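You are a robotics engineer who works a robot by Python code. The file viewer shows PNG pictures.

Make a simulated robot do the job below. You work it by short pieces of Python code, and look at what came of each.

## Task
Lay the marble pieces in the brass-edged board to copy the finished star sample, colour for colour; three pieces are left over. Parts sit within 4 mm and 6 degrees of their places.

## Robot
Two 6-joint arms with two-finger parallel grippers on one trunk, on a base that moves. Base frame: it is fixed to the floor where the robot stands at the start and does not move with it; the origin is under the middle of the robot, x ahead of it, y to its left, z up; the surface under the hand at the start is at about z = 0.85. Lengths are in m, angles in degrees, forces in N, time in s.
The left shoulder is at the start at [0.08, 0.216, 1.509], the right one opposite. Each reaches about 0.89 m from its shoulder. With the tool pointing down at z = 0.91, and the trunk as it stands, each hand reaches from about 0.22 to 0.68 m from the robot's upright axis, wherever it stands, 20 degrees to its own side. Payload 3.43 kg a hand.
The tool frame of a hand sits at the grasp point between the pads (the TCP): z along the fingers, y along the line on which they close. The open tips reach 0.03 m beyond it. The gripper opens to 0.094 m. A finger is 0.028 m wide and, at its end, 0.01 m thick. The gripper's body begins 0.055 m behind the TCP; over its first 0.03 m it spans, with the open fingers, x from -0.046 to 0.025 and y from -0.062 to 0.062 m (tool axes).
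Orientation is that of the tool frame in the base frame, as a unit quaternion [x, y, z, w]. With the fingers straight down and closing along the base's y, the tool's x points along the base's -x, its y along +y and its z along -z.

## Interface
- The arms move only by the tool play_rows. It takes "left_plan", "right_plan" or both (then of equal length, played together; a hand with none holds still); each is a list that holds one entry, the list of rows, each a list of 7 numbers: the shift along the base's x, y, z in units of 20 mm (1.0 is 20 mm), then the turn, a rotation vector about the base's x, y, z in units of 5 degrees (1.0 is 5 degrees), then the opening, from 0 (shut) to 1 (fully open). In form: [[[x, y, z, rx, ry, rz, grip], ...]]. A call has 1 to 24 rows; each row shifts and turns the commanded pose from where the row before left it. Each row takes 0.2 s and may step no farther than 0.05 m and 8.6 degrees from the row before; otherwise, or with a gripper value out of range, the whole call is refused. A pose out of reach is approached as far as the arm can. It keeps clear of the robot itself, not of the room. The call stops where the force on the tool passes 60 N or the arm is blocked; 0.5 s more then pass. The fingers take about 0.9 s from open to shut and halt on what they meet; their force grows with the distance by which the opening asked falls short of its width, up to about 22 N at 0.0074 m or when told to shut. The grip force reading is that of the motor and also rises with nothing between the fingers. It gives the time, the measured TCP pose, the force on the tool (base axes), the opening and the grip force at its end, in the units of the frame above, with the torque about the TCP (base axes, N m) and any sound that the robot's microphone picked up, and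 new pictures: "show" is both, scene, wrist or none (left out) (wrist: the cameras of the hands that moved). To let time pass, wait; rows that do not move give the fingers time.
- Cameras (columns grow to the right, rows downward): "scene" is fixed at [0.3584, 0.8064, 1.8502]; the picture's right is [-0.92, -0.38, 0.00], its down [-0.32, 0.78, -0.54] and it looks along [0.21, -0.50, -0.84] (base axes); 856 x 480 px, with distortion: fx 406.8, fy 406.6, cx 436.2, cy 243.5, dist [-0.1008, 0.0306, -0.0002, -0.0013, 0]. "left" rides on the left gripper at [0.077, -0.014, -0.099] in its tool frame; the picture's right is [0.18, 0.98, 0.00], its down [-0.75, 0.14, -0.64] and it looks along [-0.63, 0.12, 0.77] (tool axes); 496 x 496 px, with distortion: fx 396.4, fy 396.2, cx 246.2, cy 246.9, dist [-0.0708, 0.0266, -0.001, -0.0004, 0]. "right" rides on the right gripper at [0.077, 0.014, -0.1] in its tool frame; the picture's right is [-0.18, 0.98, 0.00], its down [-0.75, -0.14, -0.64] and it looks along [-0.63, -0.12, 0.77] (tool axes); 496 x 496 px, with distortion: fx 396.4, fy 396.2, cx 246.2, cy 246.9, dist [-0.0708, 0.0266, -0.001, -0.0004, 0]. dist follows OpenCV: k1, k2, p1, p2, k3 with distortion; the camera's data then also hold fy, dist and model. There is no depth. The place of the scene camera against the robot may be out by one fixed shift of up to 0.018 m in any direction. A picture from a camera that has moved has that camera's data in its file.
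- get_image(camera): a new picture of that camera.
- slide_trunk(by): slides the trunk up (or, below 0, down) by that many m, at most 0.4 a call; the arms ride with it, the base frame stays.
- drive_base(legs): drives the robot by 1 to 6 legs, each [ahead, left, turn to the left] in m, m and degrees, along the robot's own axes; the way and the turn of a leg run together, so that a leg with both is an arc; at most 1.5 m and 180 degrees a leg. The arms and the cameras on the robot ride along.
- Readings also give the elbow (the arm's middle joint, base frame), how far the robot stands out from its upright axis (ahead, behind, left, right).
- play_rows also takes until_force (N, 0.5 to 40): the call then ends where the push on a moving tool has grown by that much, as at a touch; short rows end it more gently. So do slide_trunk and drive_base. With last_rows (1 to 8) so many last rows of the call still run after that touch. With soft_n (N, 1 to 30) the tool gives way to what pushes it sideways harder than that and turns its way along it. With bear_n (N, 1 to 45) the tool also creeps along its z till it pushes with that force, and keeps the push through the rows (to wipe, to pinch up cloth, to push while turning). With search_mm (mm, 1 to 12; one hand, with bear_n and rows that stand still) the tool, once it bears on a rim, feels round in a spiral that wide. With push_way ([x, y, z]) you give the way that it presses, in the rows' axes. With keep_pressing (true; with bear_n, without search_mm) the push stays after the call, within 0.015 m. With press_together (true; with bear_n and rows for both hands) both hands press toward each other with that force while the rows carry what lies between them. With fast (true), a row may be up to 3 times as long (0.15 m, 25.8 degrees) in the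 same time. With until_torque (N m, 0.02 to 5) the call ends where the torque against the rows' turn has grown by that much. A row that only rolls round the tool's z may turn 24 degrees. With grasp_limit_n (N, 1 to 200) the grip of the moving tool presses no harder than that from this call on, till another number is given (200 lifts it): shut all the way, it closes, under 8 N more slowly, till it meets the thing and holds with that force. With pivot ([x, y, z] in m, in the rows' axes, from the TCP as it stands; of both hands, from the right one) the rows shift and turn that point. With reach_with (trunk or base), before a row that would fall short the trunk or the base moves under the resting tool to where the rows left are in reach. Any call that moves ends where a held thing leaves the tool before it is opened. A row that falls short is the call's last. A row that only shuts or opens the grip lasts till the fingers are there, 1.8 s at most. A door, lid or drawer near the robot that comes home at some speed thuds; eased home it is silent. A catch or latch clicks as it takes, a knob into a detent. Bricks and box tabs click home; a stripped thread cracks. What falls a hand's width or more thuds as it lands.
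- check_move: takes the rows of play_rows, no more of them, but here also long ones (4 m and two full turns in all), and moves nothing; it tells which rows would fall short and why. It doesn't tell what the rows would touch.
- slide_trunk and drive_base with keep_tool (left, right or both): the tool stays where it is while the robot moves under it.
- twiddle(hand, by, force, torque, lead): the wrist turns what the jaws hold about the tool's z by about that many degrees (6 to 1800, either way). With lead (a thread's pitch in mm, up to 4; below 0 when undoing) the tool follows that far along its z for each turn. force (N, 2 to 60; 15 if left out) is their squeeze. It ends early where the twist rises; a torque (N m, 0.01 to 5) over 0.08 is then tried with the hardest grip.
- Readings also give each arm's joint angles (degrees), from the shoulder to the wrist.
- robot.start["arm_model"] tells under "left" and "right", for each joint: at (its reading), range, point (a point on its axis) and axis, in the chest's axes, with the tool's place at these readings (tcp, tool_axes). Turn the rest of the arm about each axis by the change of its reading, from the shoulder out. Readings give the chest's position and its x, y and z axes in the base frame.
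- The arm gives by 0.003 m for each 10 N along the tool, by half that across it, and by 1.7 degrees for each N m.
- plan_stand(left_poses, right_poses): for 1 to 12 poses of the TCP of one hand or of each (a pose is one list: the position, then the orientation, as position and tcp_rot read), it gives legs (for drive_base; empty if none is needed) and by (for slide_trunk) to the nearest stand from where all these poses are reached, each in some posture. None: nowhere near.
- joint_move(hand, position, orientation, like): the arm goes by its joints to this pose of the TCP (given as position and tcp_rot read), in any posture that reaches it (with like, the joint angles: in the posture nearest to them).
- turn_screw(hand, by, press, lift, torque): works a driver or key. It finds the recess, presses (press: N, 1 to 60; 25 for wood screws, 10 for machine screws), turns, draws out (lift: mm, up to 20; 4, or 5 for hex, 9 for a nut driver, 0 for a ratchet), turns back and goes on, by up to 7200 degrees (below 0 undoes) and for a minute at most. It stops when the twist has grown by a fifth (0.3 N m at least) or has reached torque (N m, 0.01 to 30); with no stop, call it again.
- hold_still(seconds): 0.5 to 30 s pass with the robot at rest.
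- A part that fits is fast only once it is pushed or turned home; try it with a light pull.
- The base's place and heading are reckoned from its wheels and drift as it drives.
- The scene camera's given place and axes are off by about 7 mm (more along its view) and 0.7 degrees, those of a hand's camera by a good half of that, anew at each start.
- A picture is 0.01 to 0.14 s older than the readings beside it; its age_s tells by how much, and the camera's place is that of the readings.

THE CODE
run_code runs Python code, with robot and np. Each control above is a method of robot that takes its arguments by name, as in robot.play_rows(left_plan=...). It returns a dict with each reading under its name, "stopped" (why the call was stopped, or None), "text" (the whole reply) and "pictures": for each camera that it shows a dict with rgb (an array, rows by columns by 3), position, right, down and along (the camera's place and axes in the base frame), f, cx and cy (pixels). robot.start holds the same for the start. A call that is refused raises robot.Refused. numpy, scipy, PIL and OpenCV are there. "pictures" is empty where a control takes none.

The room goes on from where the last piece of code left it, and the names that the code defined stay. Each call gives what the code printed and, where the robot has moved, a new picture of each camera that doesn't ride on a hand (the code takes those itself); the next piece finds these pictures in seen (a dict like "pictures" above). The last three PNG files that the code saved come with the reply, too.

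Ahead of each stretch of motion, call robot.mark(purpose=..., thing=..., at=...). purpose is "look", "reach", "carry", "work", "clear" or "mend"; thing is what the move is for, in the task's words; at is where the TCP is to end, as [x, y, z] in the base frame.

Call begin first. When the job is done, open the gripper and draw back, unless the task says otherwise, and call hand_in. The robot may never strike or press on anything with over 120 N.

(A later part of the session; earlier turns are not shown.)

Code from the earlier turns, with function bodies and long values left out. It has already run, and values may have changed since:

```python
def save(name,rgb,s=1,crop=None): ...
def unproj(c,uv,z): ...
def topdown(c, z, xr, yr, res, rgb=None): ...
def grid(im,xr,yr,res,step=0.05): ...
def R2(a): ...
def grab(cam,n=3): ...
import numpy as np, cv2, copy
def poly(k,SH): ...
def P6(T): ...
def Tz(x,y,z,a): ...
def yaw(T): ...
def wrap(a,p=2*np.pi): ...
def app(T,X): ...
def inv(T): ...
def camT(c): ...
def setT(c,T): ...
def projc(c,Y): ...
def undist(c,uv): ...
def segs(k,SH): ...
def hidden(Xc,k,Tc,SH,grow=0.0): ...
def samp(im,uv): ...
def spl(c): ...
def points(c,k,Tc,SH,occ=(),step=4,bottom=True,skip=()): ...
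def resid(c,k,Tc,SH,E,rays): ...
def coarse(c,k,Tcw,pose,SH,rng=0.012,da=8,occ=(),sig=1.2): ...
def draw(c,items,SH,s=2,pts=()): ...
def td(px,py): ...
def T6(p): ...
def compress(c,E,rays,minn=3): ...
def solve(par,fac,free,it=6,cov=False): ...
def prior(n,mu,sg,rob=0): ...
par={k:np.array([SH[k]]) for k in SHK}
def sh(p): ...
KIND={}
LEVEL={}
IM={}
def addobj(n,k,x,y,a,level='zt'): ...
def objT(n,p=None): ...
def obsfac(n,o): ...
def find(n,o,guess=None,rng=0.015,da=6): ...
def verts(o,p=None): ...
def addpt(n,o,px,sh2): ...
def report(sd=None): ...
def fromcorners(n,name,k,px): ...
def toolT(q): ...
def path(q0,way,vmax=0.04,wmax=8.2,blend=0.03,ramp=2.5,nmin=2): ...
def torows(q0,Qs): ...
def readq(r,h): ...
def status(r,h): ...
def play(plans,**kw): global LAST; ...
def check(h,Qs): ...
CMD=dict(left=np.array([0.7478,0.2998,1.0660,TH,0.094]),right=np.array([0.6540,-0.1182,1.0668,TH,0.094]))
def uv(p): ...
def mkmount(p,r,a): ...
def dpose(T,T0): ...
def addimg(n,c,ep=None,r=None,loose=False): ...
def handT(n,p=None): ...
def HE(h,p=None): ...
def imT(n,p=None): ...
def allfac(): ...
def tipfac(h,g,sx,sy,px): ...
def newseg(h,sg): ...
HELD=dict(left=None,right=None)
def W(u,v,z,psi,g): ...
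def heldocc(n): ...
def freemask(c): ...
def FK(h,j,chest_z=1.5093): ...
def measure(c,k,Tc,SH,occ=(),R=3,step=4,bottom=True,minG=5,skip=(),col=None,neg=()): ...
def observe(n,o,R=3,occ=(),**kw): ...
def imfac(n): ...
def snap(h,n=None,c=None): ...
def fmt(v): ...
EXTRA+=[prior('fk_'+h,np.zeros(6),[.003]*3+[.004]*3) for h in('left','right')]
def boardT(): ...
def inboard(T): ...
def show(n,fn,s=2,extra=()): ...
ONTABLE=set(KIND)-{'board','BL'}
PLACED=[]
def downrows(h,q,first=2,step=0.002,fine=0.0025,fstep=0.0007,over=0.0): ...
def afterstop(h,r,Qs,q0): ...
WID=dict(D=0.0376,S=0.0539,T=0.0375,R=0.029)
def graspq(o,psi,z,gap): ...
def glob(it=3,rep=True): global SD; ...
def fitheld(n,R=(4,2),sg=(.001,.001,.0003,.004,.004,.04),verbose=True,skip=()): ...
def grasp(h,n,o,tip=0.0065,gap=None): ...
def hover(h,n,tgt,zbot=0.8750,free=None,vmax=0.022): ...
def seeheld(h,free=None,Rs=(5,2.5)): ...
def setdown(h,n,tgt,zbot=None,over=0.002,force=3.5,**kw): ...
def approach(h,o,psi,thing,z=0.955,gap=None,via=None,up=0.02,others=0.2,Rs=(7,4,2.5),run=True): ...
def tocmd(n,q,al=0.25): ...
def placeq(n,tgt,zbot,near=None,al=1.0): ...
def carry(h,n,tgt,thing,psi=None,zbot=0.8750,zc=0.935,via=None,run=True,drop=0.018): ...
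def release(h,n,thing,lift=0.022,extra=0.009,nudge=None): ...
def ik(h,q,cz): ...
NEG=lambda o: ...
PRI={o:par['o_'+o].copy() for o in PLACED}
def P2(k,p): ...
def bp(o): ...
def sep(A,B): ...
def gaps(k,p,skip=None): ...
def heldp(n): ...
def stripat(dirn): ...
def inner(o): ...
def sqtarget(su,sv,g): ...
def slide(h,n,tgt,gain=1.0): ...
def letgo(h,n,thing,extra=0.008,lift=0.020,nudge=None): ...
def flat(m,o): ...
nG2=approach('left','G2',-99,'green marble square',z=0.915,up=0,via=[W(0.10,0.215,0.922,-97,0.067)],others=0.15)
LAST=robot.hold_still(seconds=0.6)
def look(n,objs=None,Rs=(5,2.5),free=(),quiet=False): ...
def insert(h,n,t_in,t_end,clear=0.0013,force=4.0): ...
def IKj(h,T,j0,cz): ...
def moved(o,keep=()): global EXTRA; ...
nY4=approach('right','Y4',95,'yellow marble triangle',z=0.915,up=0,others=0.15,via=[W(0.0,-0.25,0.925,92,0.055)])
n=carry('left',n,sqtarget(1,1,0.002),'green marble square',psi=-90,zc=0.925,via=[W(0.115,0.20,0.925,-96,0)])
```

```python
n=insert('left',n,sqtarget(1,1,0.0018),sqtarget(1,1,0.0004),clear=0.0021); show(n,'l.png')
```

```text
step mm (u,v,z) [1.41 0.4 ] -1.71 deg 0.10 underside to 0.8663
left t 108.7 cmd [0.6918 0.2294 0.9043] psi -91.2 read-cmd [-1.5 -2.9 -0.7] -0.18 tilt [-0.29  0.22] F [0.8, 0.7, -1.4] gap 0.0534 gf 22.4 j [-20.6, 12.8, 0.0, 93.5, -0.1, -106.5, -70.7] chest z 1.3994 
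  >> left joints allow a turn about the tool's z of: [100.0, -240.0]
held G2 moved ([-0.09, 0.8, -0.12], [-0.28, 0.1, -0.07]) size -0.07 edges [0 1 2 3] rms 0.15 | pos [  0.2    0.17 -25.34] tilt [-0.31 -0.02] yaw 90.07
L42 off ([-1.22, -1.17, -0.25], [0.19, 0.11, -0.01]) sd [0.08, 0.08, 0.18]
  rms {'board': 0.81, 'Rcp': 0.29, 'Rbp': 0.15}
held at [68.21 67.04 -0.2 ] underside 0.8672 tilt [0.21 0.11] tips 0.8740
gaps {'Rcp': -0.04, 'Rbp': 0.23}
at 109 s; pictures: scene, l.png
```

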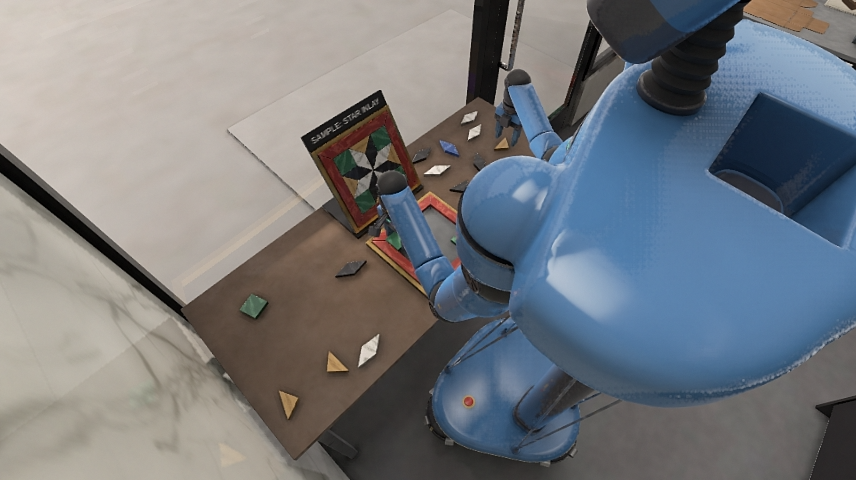

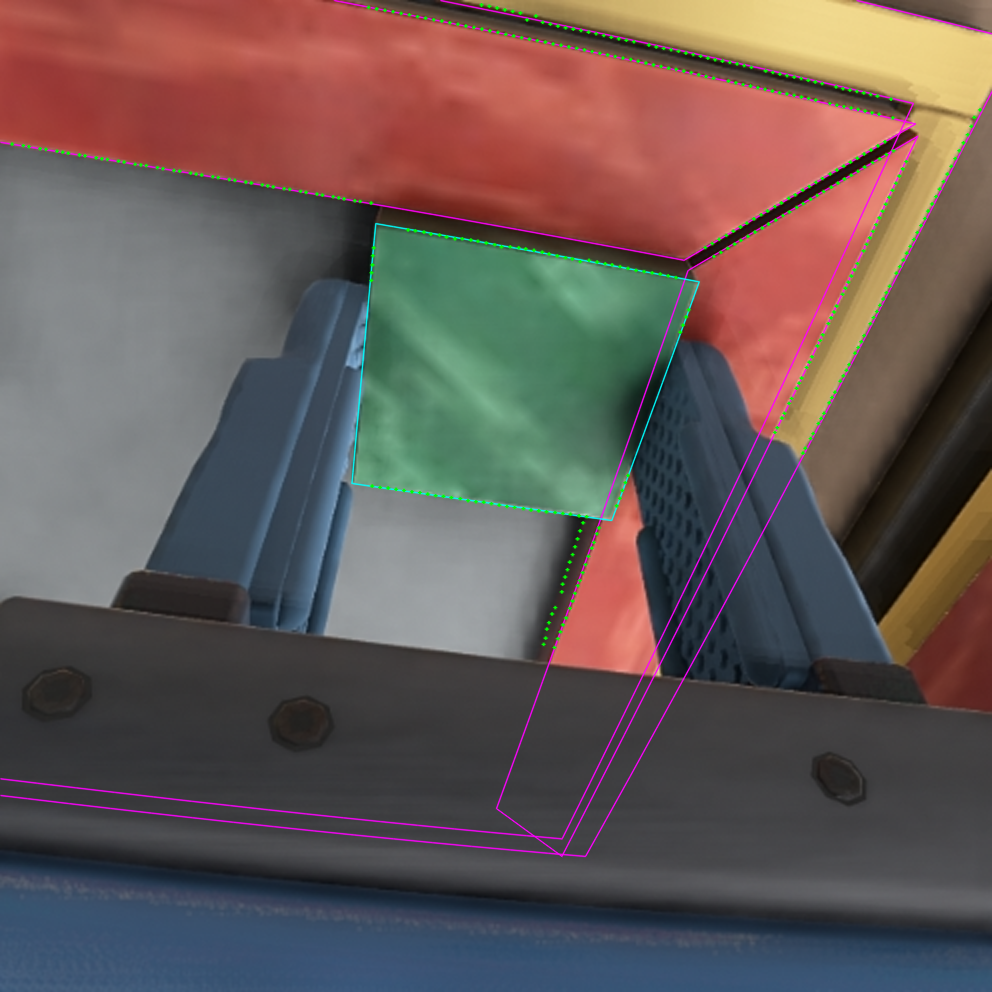

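```python
def look(n,objs=None,Rs=(5,2.5),free=(),quiet=False,fresh=()):
    h=IM[n]['c']['cam']; ho=heldocc(n); objs=objs or ['board']+PLACED
    if 'pri' not in IM[n]: IM[n]['pri']={o:par['o_'+o].copy() for o in PLACED}
    P0=IM[n]['pri']
    for R in Rs:
        Wc=inv(imT(n)); occ0=[(p,(KIND[p],Wc@objT(p),0.0)) for p in PLACED]; cu=uv(imT(n)[:2,3])
        for o in objs:
            occ=ho+[t for p,t in occ0 if p!=o]; skip=()
            if o=='board': skip=tuple(i if s<0.135 else i+4 for i,s in enumerate([cu[0],cu[1],-cu[0],-cu[1]]))
            elif o in PLACED and KIND[o]=='R': skip=(7,)
            observe(n,o,R=R,occ=occ,bottom=(R<3 and o!='board'),skip=skip,**({'neg':NEG(o)} if o[0]=='B' and o in PLACED else {}))
        fo=[o for o in free if o in IM[n]['obs']]
        F=[obsfac(n,o) for o in IM[n]['obs']]+imfac(n)
        for o in fo:
            if o in PLACED: s=4 if o in fresh else 1; F.append(prior('o_'+o,P0[o],[.00025*s,.00025*s,(.002 if KIND[o]=='R' else .007)*s],3))
            else: F+=[obsfac(m,o) for m in IM if m!=n and o in IM[m]['obs']]+[prior('o_'+o,par['o_'+o].copy(),[.003,.003,.05],3)]
        cost,sd=solve(par,F,['i_'+n]+['o_'+o for o in fo],5,True)
    if not quiet:
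        print(n,'off',fmt(par['i_'+n]),'sd',fmt(sd['i_'+n])[0])
        print('  rms',{o:round(float(np.sqrt(np.mean((obsfac(n,o)[0](par)/IM[n]['obs'][o][2])**2))),2) for o in IM[n]['obs']})
        mv={o:(R2(-par['o_board'][2])@(par['o_'+o]-P0[o])[:2]*1000).round(2).tolist() for o in fo if o in P0 and np.abs((par['o_'+o]-P0[o])[:2]).max()>0.0003}
        if mv: print('  shifted',mv)
def letgo(h,n,thing,extra=0.008,lift=0.020,nudge=None):
    o=HELD[h][0]; r=release(h,n,thing,lift=lift,extra=extra,nudge=nudge); new=o+'p'; p0=bp(new)
    m=snap(h); look(m,free=PLACED,fresh=[new],Rs=(6,4,2.5)); print(new,'at',inboard(objT(new)),'gaps',gaps(KIND[new],bp(new),new)); flat(m,new); return m
def release(h,n,thing,lift=0.022,extra=0.009,nudge=None):
    o,Th=HELD[h]; T=handT(n)@Th; new=o+'p'; pre=[]; q=CMD[h].copy()
    if nudge is not None:
        dxy=R2(par['o_board'][2])@np.array(nudge[:2]); T[:2,3]+=dxy; q[:2]+=dxy; q[2]+=nudge[2]; pre=[q.copy(),q.copy()]
    addobj(new,KIND[o],T[0,3],T[1,3],yaw(T),'zf'); PLACED.append(new); ONTABLE.discard(o)
    q[4]=WID[KIND[o]]+extra; q2=q+[0,0,lift,0,0]
    robot.mark(purpose='clear',thing=thing,at=q2[:3].tolist())
    r=play({h:np.r_[pre+[q],path(q,[q2],vmax=0.015,ramp=1.5)]}); HELD[h]=None; return r
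n=letgo('left',n,'green marble square',nudge=(0,0,-0.001)); show(n,'r.png')
nG1=approach('left','G1',-72,'green marble square',z=0.915,up=0,via=[W(0.11,0.24,0.925,-82,0.067)],others=0.1); show(nG1,'l.png')
```

```text
left t 110.4 cmd [0.6918 0.2294 0.9233] psi -91.2 read-cmd [-0.4 -0.4 -0.4] -0.02 tilt [ 0.03 -0.25] F [-0.3, 1.1, -0.3] gap 0.0623 gf 0.0 j [-20.3, 13.1, 0.0, 96.5, 0.2, -109.5, -70.9] chest z 1.3994 
  >> left joints allow a turn about the tool's z of: [100.0, -240.0]
L43 off ([-0.25, -0.36, -0.46], [-0.22, -0.01, -0.07]) sd [0.1, 0.07, 0.12]
  rms {'board': 0.05, 'Rcp': 0.24, 'Rbp': 0.07, 'G2p': 0.17, 'G3p': 0.06, 'G4p': 0.11}
  shifted {'Rcp': [0.34, 0.11], 'Rbp': [0.38, 0.34], 'G4p': [0.02, -0.34]}
G2p at [68.06 66.73  0.6 ] gaps {'Rcp': 0.31, 'Rbp': 0.69}
free fit G2p ([0.01, -0.17, -0.38], [0.01, -0.27, 0.06]) edges [0 1 2 3]
13 rows; psi -71.6; every row is in reach
left t 113.6 cmd [0.9741 0.5594 0.915 ] psi -72.6 read-cmd [-0.6 -1.6 -0.3] -0.29 tilt [ 0.16 -0.01] F [-0.2, -1.2, -0.6] gap 0.0676 gf 0.2 j [25.5, 46.3, 0.0, 40.1, 0.0, -86.3, -98.3] chest z 1.3994 
  >> left joints allow a turn about the tool's z of: [70.0, -270.0]
L44 off ([-1.57, -2.0, -0.19], [-0.02, -0.07, -0.22]) sd [0.09, 0.1, 0.16]
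  rms {'G1': 0.17}
at 114 s; pictures: scene, r.png, l.png
```

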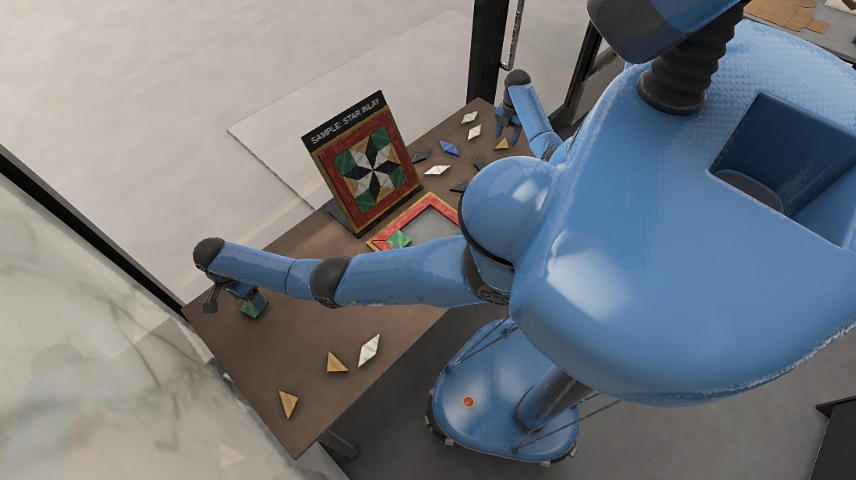

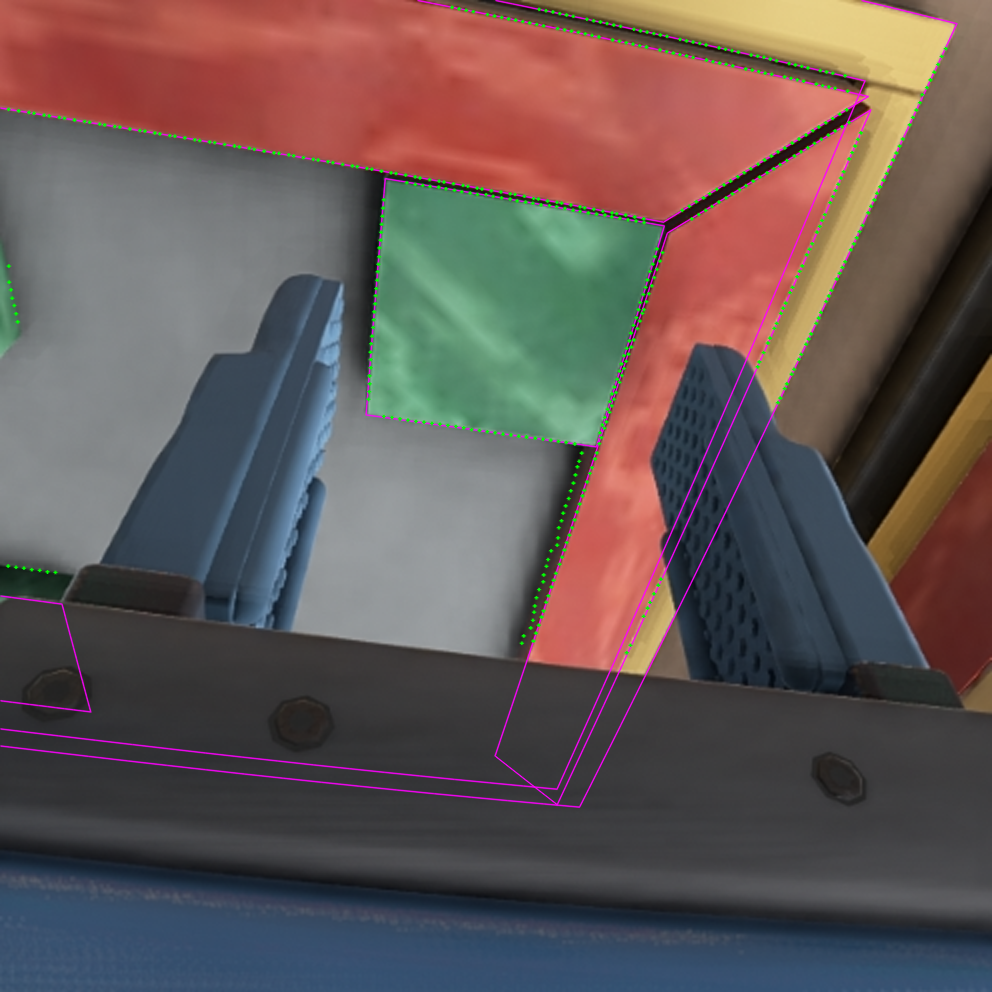

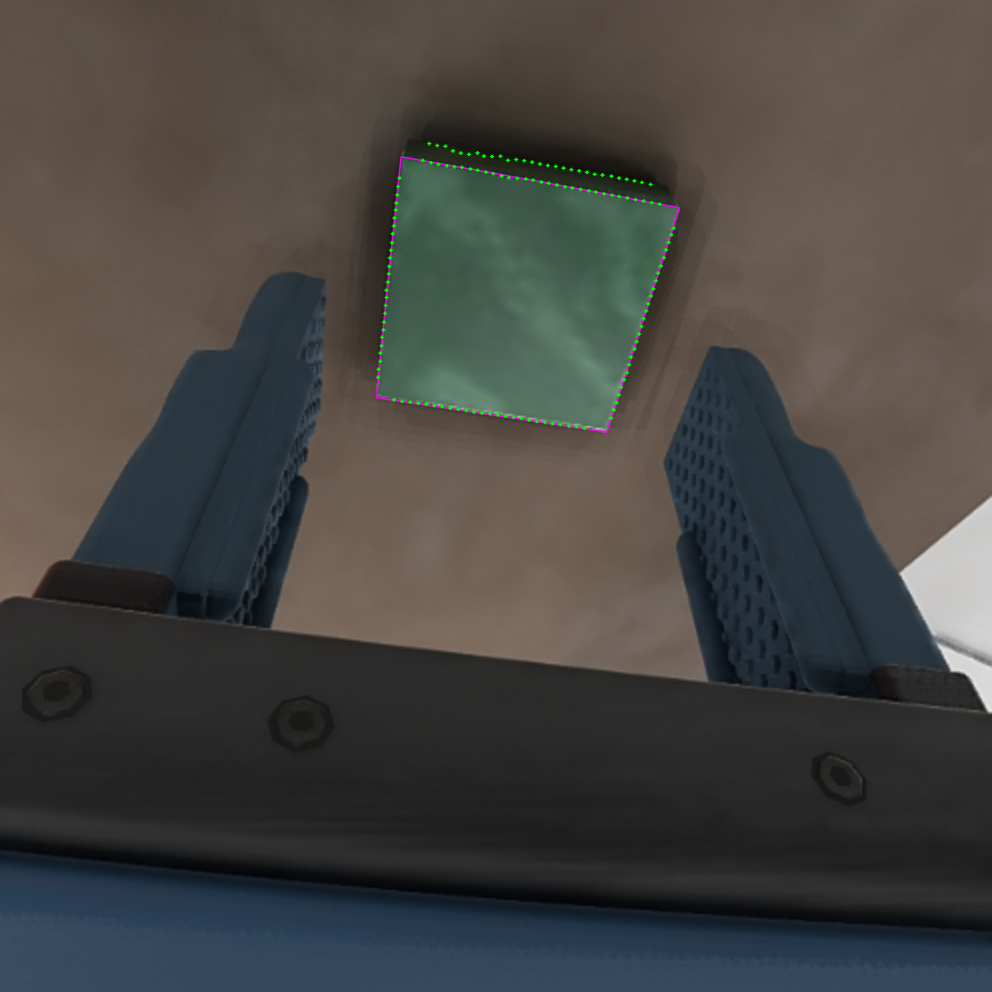

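```python
n=grasp('left',nG1,'G1',tip=0.0078)
assert abs(LAST['left_finger_gap']-0.0534)<0.001
n=carry('left',n,sqtarget(1,-1,0.0025),'green marble square',psi=-90,zc=0.925,via=[W(0.085,0.17,0.925,-82,0)]); print(gaps('S',heldp(n)),{o:inboard(objT(o)).tolist() for o in PLACED}); show(n,'l.png')
```

```text
left t 116.1 cmd [0.9748 0.5608 0.888 ] psi -72.4 read-cmd [-2.3  0.7 -0.9] -0.01 tilt [0.01 0.16] F [-0.6, -0.2, -0.5] gap 0.0534 gf 22.1 j [25.7, 49.4, 0.0, 29.1, 0.0, -78.5, -98.0] chest z 1.4002 
  >> left joints allow a turn about the tool's z of: [70.0, -270.0]
held G1 moved ([-0.78, -0.03, 0.03], [0.07, 0.05, -0.07]) size +0.20 edges [0 1 2 3] rms 0.16 | pos [  0.99   0.05 -26.06] tilt [0.03 0.03] yaw 89.85
20 rows; psi -89.9; every row is in reach
left t 120.3 cmd [0.6384 0.1088 0.9132] psi -90.8 read-cmd [-0.3 -1.  -1.9] 0.10 tilt [ 0.29 -0.22] F [-0.5, 0.1, -0.5] gap 0.0534 gf 21.4 j [-35.3, 22.1, 0.0, 81.5, -0.1, -103.4, -55.4] chest z 1.4002 
  >> left joints allow a turn about the tool's z of: [110.0, -220.0]
held G1 moved ([-0.51, 0.16, -0.09], [-0.36, 0.11, 0.03]) size -0.07 edges [0 1 2 3] rms 0.21 | pos [  0.79   0.32 -26.19] tilt [-0.4   0.09] yaw 89.94
L46 off ([0.24, -0.59, -1.29], [-0.12, -0.19, 0.07]) sd [0.1, 0.22, 0.19]
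  rms {'board': 0.03, 'Rcp': 0.35, 'Rdp': 0.09}
  shifted {'Rdp': [0.21, -0.56]}
held at [ 66.62 -64.47   0.13] underside 0.8743 tilt [0.05 0.46] tips 0.8819
{'Rcp': 1.6, 'Rdp': 4.01} {'Rcp': [109.86, -0.59, 89.81], 'Rbp': [0.85, 109.02, 179.97], 'Rap': [-108.88, -0.21, -90.12], 'Rdp': [0.72, -109.87, 0.07], 'G3p': [-67.34, 66.38, 89.62], 'G4p': [-67.05, -67.77, 89.78], 'G2p': [68.06, 66.73, 0.6]}
at 120 s; pictures: scene, l.png
```

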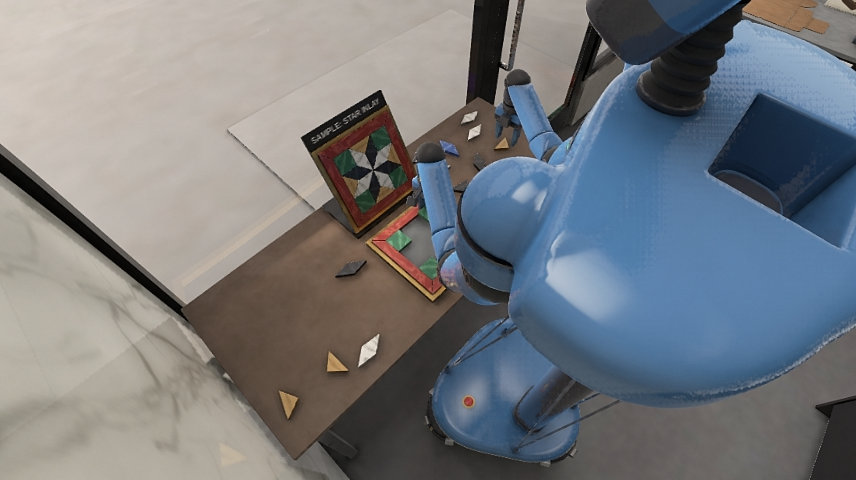

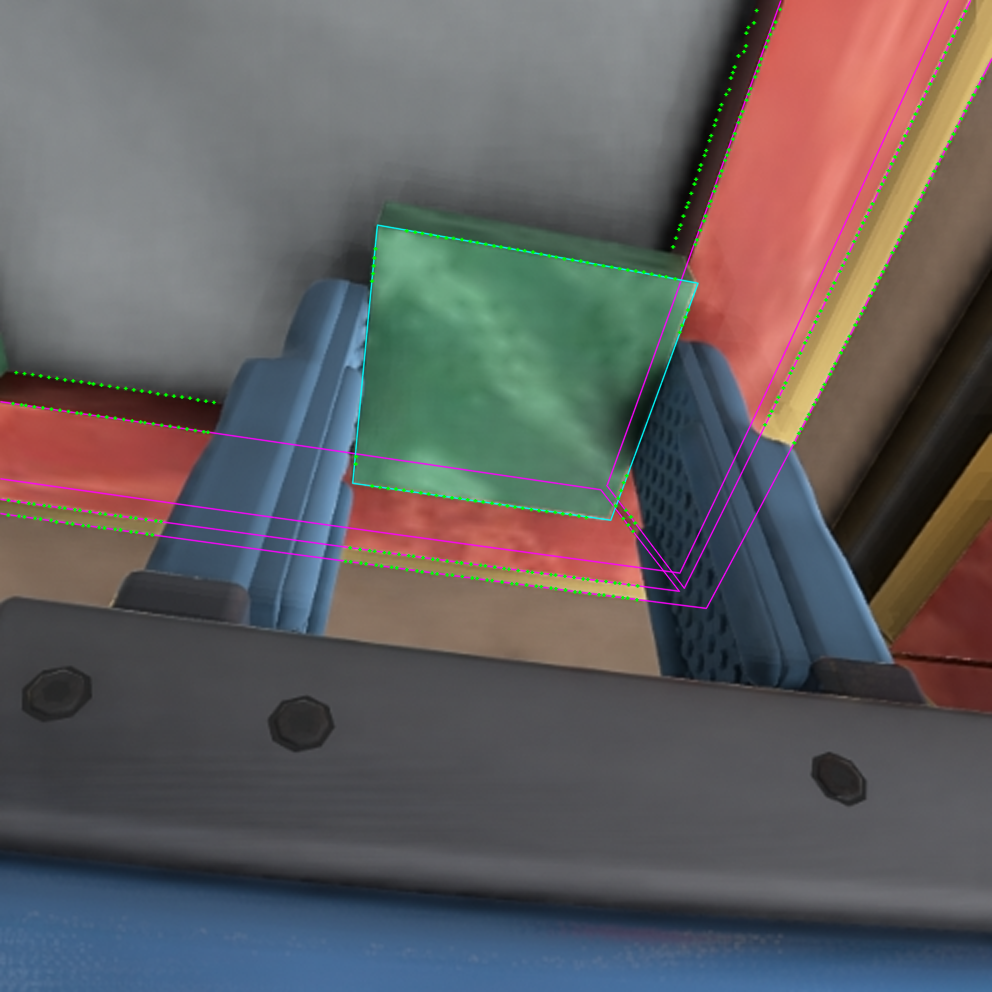

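```python
n=insert('left',n,sqtarget(1,-1,0.0016),sqtarget(1,-1,0.0006),clear=0.0019); show(n,'l.png')
```

```text
step mm (u,v,z) [ 0.15 -2.44] -1.45 deg -0.19 underside to 0.8653
left t 122.6 cmd [0.6381 0.1052 0.9042] psi -91.0 read-cmd [-0.1 -1.2  0.1] -0.22 tilt [ 0.16 -0.03] F [0.4, -0.9, -0.3] gap 0.0534 gf 22.0 j [-35.6, 22.4, 0.0, 79.7, -0.1, -101.9, -55.6] chest z 1.4002 
  >> left joints allow a turn about the tool's z of: [110.0, -220.0]
held G1 moved ([-0.62, 0.15, -0.05], [-0.2, 0.09, -0.03]) size +0.03 edges [0 1 2 3] rms 0.18 | pos [  0.81   0.2  -26.14] tilt [-0.25  0.07] yaw 89.89
L47 off ([-0.73, -0.37, -0.31], [-0.07, -0.18, -0.2]) sd [0.09, 0.22, 0.17]
  rms {'board': 0.07, 'Rcp': 0.32, 'Rdp': 0.11}
held at [ 66.64 -68.07  -0.38] underside 0.8663 tilt [-0.02  0.27] tips 0.8739
gaps {'Rcp': 1.62, 'Rdp': 0.23}
at 123 s; pictures: scene, l.png
```

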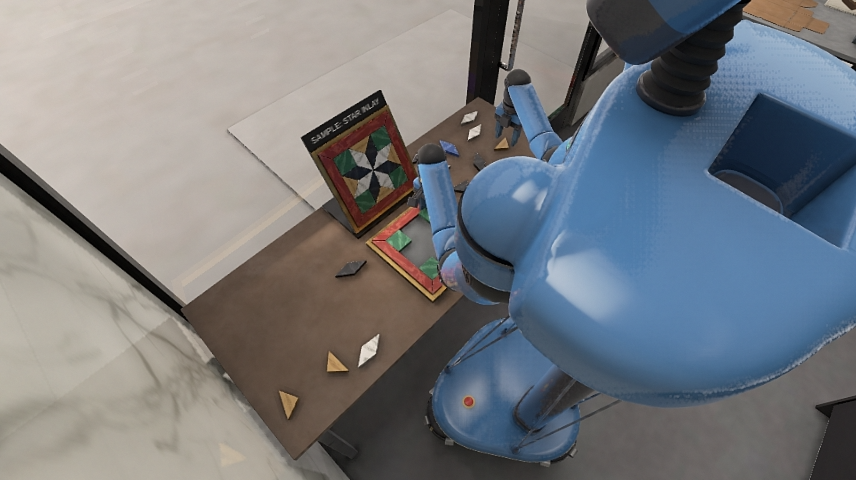

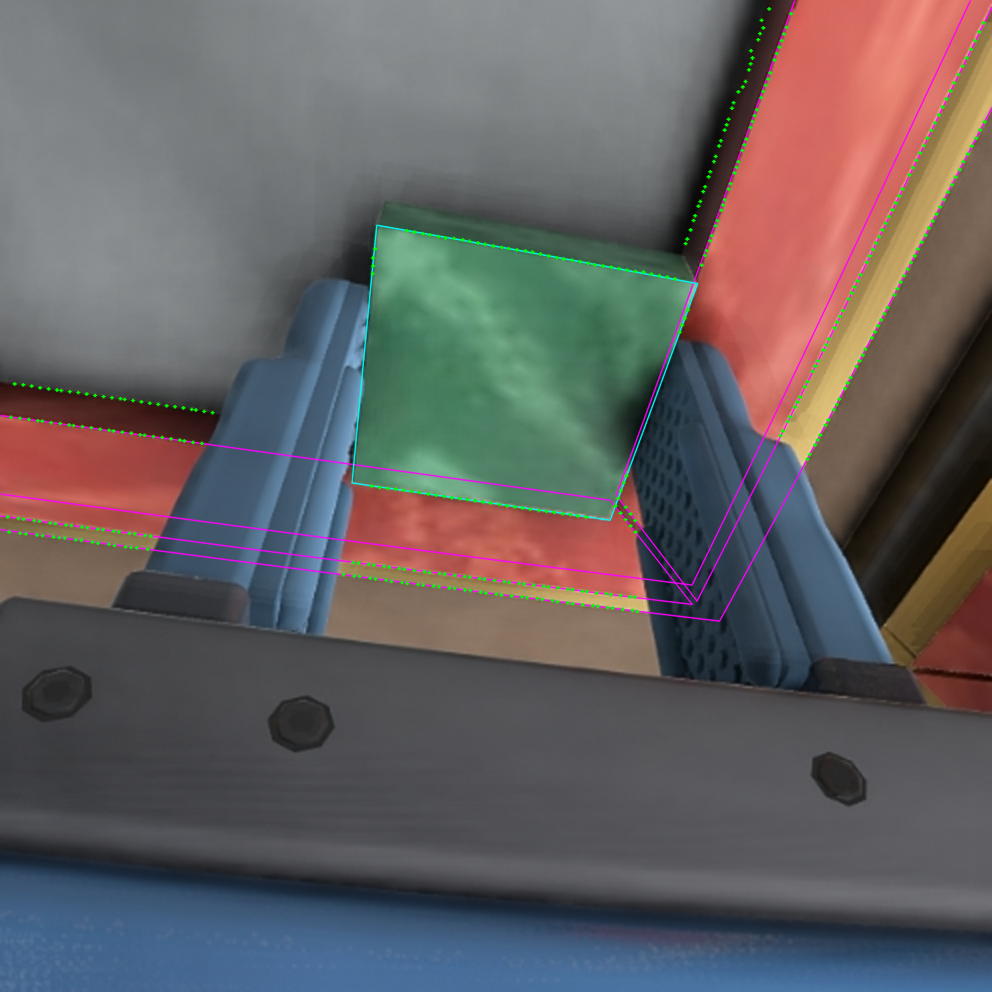

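```python
n=letgo('left',n,'green marble square',nudge=(0.0011,0,-0.0007)); show(n,'s.png')
nY2=approach('left','Y2',0,'yellow marble triangle',z=0.915,up=0,others=0.15); show(nY2,'l.png')
def tritarget(dirn,g):
    s=stripat(dirn); nn,dd,a=inner(s); tg=np.array([-nn[1],nn[0]])
    sq=[o for o in PLACED if KIND[o]=='S' and bp(o)[:2]@dirn>0]; mid=np.mean([bp(o)[:2]@tg for o in sq])
    return np.r_[nn*(dd-g-par['Ht'][0]/2)+tg*mid,a]
robot.mark(purpose='reach',thing='yellow marble triangle',at=[*par['o_Y4'][:2].tolist(),0.8875])
n=grasp('right',nY4,'Y4',tip=0.0075); show(n,'r.png'); print(tritarget([1,0],0.0005))
```

```text
left t 124.5 cmd [0.6391 0.1047 0.9235] psi -91.0 read-cmd [-0.8 -1.6 -0.3] -0.22 tilt [ 0.16 -0.03] F [0.3, -0.7, -0.4] gap 0.0622 gf 0.0 j [-35.6, 23.0, 0.0, 82.3, -0.1, -105.0, -55.7] chest z 1.4002 
  >> left joints allow a turn about the tool's z of: [110.0, -220.0]
L48 off ([-0.54, -1.13, -0.29], [-0.12, -0.2, -0.22]) sd [0.1, 0.14, 0.11]
  rms {'board': 0.03, 'Rcp': 0.26, 'Rdp': 0.13, 'G1p': 0.1, 'G4p': 0.55}
G1p at [ 67.49 -68.25  -0.25] gaps {'Rcp': 0.89, 'Rdp': 0.09}
free fit G1p ([-0.0, 0.05, 0.15], [0.21, 0.22, -0.04]) edges [0 1 2 3 5]
16 rows; psi 1.2; every row is in reach
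left t 128.2 cmd [0.6957 0.6236 0.915 ] psi 0.2 read-cmd [-1.8 -0.3 -0.7] -0.04 tilt [ 0.23 -0.04] F [0.5, 0.4, 0.2] gap 0.052 gf 0.0 j [39.9, -1.3, 0.0, 113.0, 0.1, -111.6, -39.6] chest z 1.4002 
  >> left joints allow a turn about the tool's z of: [130.0, -210.0]
L49 off ([-3.06, -0.75, -0.28], [-0.07, -0.11, 0.03]) sd [0.18, 0.15, 0.18]
  rms {'Y1': 0.25, 'Y2': 0.22, 'W1': 0.22}
right t 130.8 cmd [ 0.512  -0.2812  0.8869] psi 94.8 read-cmd [-3.2 -1.5  0.6] -0.18 tilt [ 0.07 -0.09] F [-1.1, -1.4, -0.3] gap 0.0362 gf 22.1 j [31.7, 23.3, 0.0, 75.3, 0.1, -98.6, -126.5] chest z 1.4002 
  >> right joints allow a turn about the tool's z of: [290.0, -40.0]
R50 off ([-3.08, -0.48, 0.61], [0.01, -0.08, -0.05]) sd [0.31, 0.22, 0.25]
  rms {'W4': 0.11}
held Y4 moved ([-0.08, 0.75, -0.09], [-0.03, 0.03, -0.04]) size -0.15 edges [0 1 2] rms 0.06 | pos [ -0.95   0.01 -26.51] tilt [ 0.06 -0.05] yaw -0.03
[ 0.07615205 -0.00078387  1.56802289]
at 131 s; pictures: scene, s.png, l.png, r.png
```

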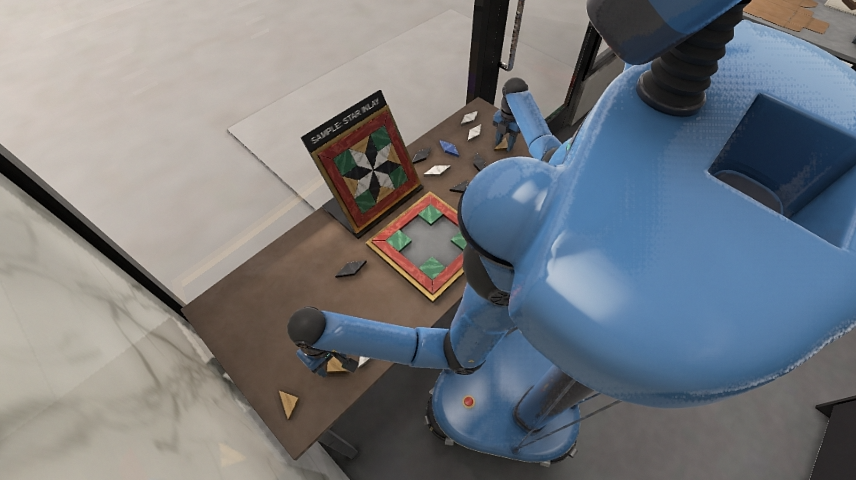

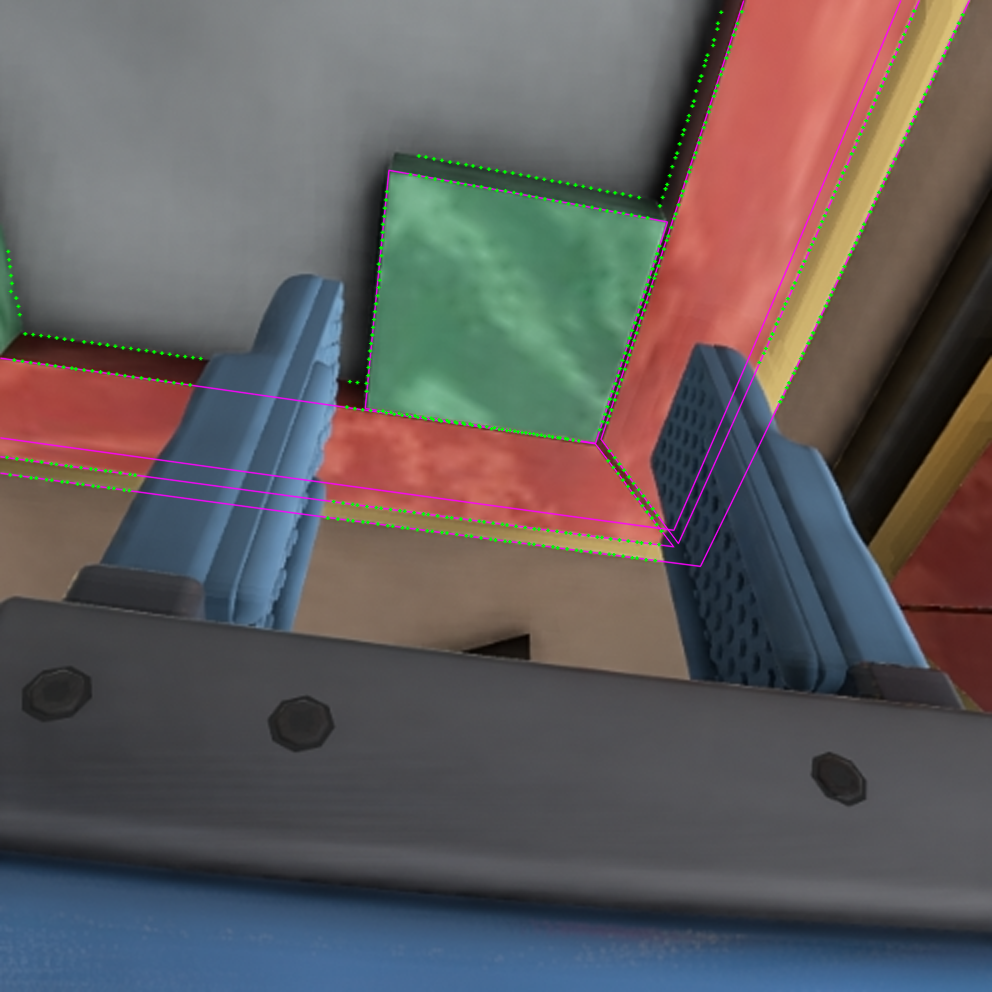

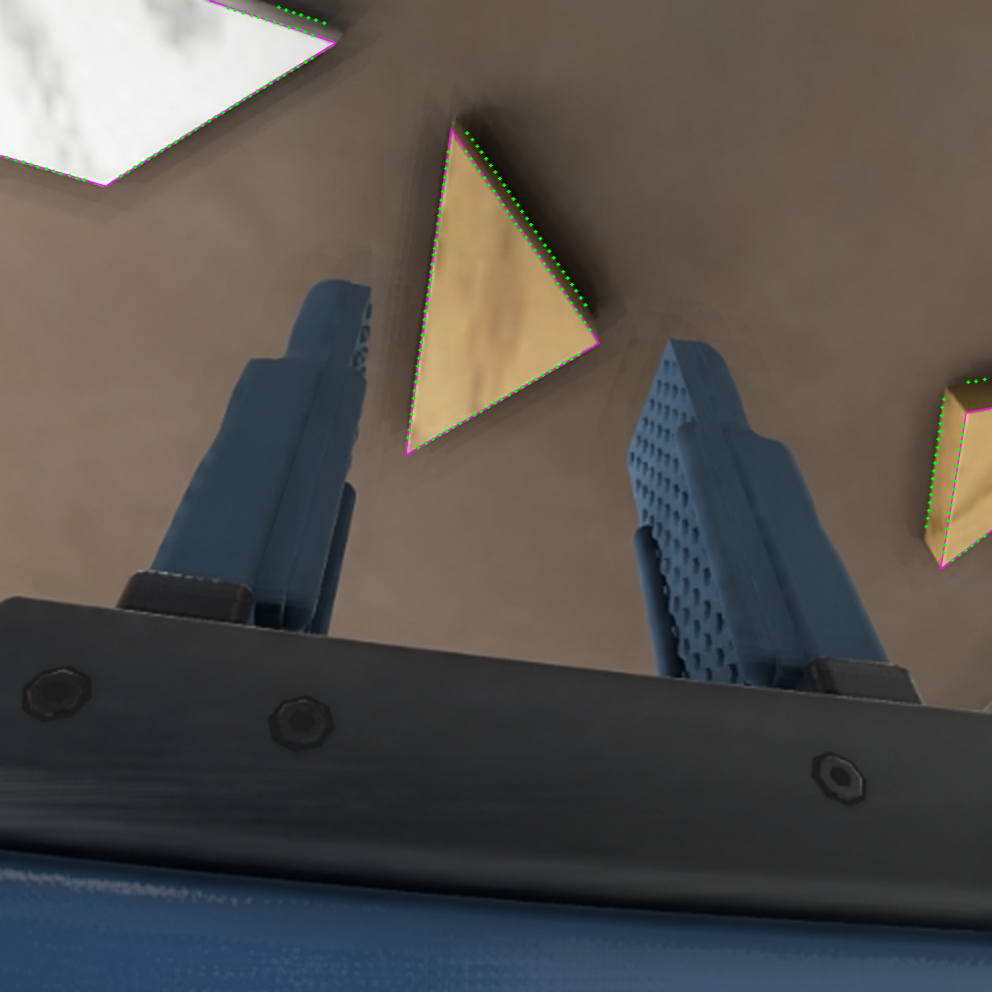

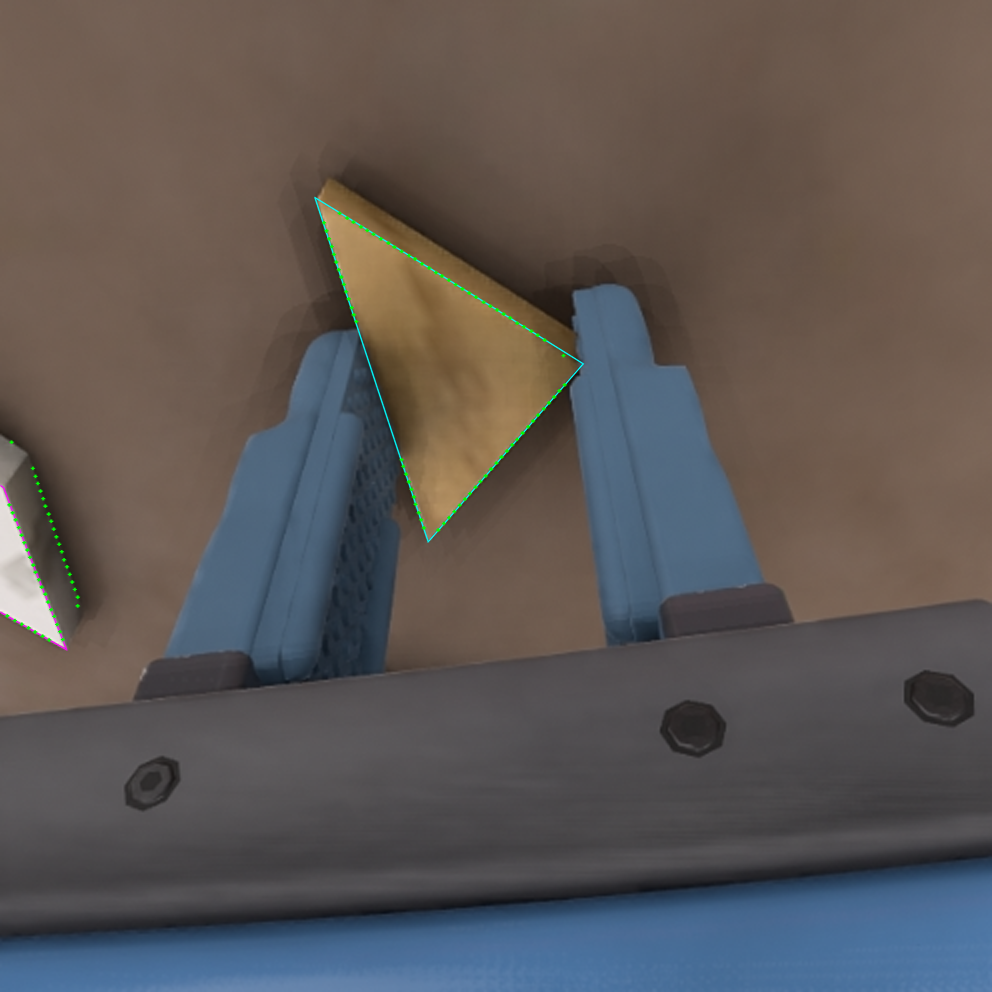

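```python
n=carry('right',n,tritarget([1,0],0.003),'yellow marble triangle',psi=90,zc=0.925); print(gaps('T',heldp(n))); show(n,'r.png')
```

```text
18 rows; psi 89.9; every row is in reach
right t 134.8 cmd [0.6724 0.1659 0.9129] psi 89.0 read-cmd [-0.3 -0.3  0.7] -0.05 tilt [-0.22  0.13] F [0.3, 0.2, -0.1] gap 0.0362 gf 21.6 j [-27.6, 17.9, 0.0, 88.1, 0.1, -106.0, -61.3] chest z 1.4002 
  >> right joints allow a turn about the tool's z of: [230.0, -110.0]
held Y4 moved ([0.31, 0.47, -0.21], [-0.04, 0.1, -0.0]) size -0.62 edges [0 1 2] rms 0.12 | pos [ -0.56  -0.27 -26.63] tilt [ 0.13 -0.03] yaw 0.01
R51 off ([-0.86, -1.49, 0.49], [0.03, 0.06, -0.09]) sd [0.12, 0.16, 0.12]
  rms {'board': 0.03, 'Rcp': 0.33, 'Rbp': 0.13, 'G2p': 0.07, 'G1p': 0.16, 'G3p': 0.13}
held at [75.34  0.36 89.84] underside 0.8753 tilt [0.14 0.08] tips 0.8834
{'Rcp': 1.25, 'G2p': 2.27, 'G1p': 3.97}
at 135 s; pictures: scene, r.png
```

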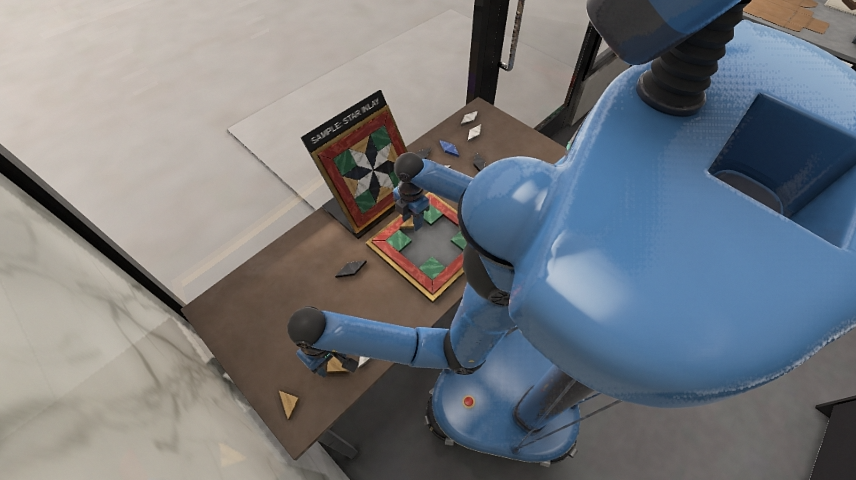

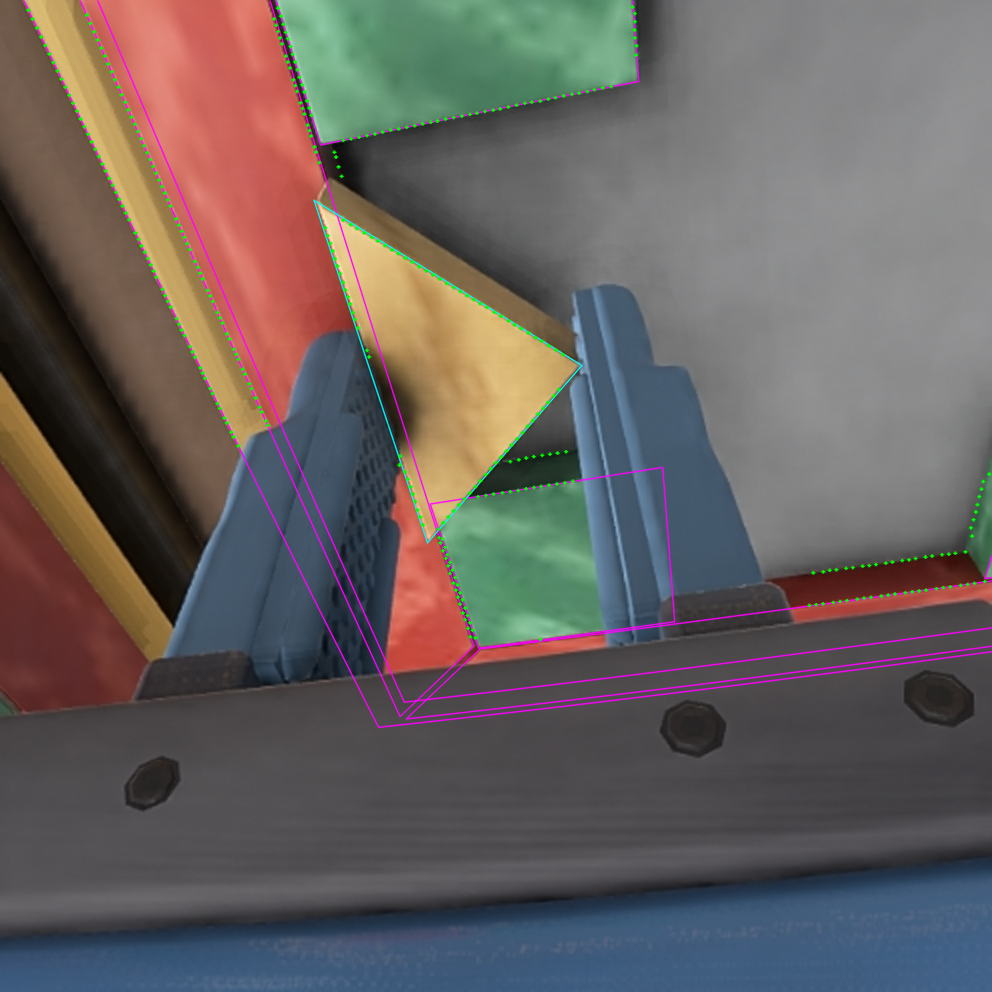

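```python
n=insert('right',n,tritarget([1,0],0.0014),tritarget([1,0],0.0004),clear=0.0020); show(n,'r.png'); print((tritarget([1,0],0.0004)-heldp(n))*1000)
```

```text
step mm (u,v,z) [-0.14 -1.03] -2.46 deg -0.01 underside to 0.8650
right t 136.9 cmd [0.6728 0.1646 0.9025] psi 89.0 read-cmd [-1.7  0.7  1.2] -0.05 tilt [-0.22  0.13] F [-1.0, -0.1, -1.2] gap 0.0362 gf 21.8 j [-27.6, 17.6, 0.0, 86.8, 0.1, -104.4, -61.4] chest z 1.4002 
  >> right joints allow a turn about the tool's z of: [230.0, -110.0]
held Y4 moved ([0.29, 0.5, -0.21], [-0.07, 0.04, 0.07]) size -0.64 edges [0 1 2] rms 0.12 | pos [ -0.58  -0.24 -26.63] tilt [ 0.07 -0.01] yaw 0.08
R52 off ([-1.91, -0.73, 1.11], [0.03, 0.03, -0.04]) sd [0.13, 0.16, 0.13]
  rms {'board': 0.01, 'Rcp': 0.29, 'G2p': 0.11, 'G1p': 0.1, 'Rbp': 0.05}
held at [74.91 -0.38 89.95] underside 0.8656 tilt [0.07 0.03] tips 0.8737
gaps {'Rcp': 1.64, 'G2p': 3.14, 'G1p': 3.25}
[ 1.28419196 -0.22504166 -1.2554871 ]
at 137 s; pictures: scene, r.png
```

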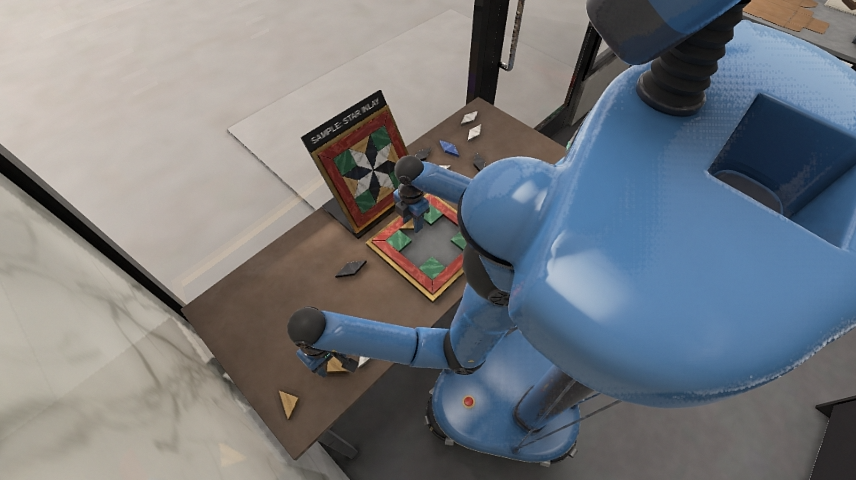

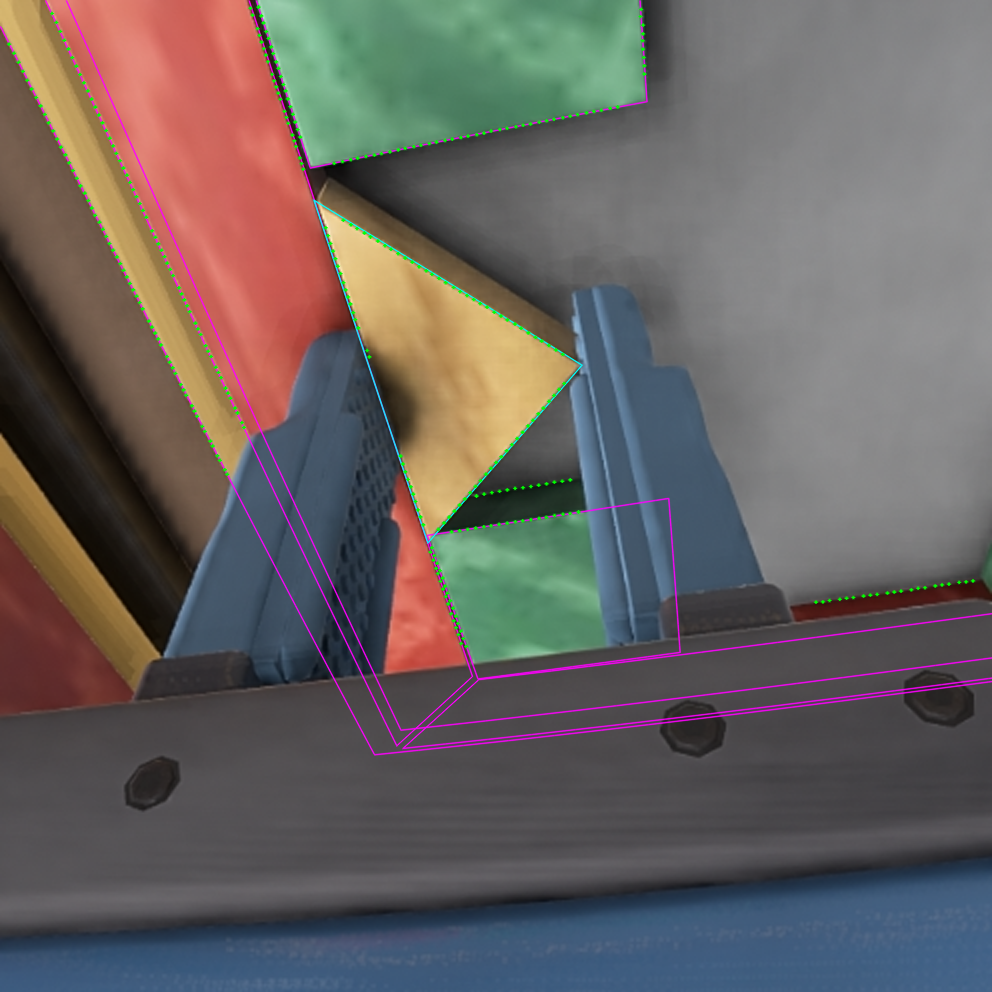

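```python
n=letgo('right',n,'yellow marble triangle',nudge=(0.0013,-0.0001,-0.0005)); show(n,'r.png')
```

```text
right t 138.9 cmd [0.674 0.164 0.922] psi 89.0 read-cmd [-1.6 -0.6  0.5] -0.05 tilt [-0.06  0.1 ] F [-0.2, -0.4, -0.3] gap 0.0454 gf 0.1 j [-27.5, 18.1, 0.0, 89.5, 0.1, -107.6, -61.4] chest z 1.4002 
  >> right joints allow a turn about the tool's z of: [230.0, -110.0]
R53 off ([-2.73, -0.44, 1.1], [0.03, -0.02, -0.08]) sd [0.11, 0.15, 0.11]
  rms {'board': 0.05, 'Rcp': 0.27, 'Rbp': 0.11, 'G3p': 0.12, 'G2p': 0.1, 'G1p': 0.1, 'Y4p': 0.56}
Y4p at [76.26 -0.31 89.73] gaps {'Rcp': 0.38, 'G2p': 3.01, 'G1p': 3.24}
free fit Y4p ([0.48, -0.18, -0.87], [1.55, 0.48, 0.29]) edges [0 1 2 4]
at 139 s; pictures: scene, r.png
```

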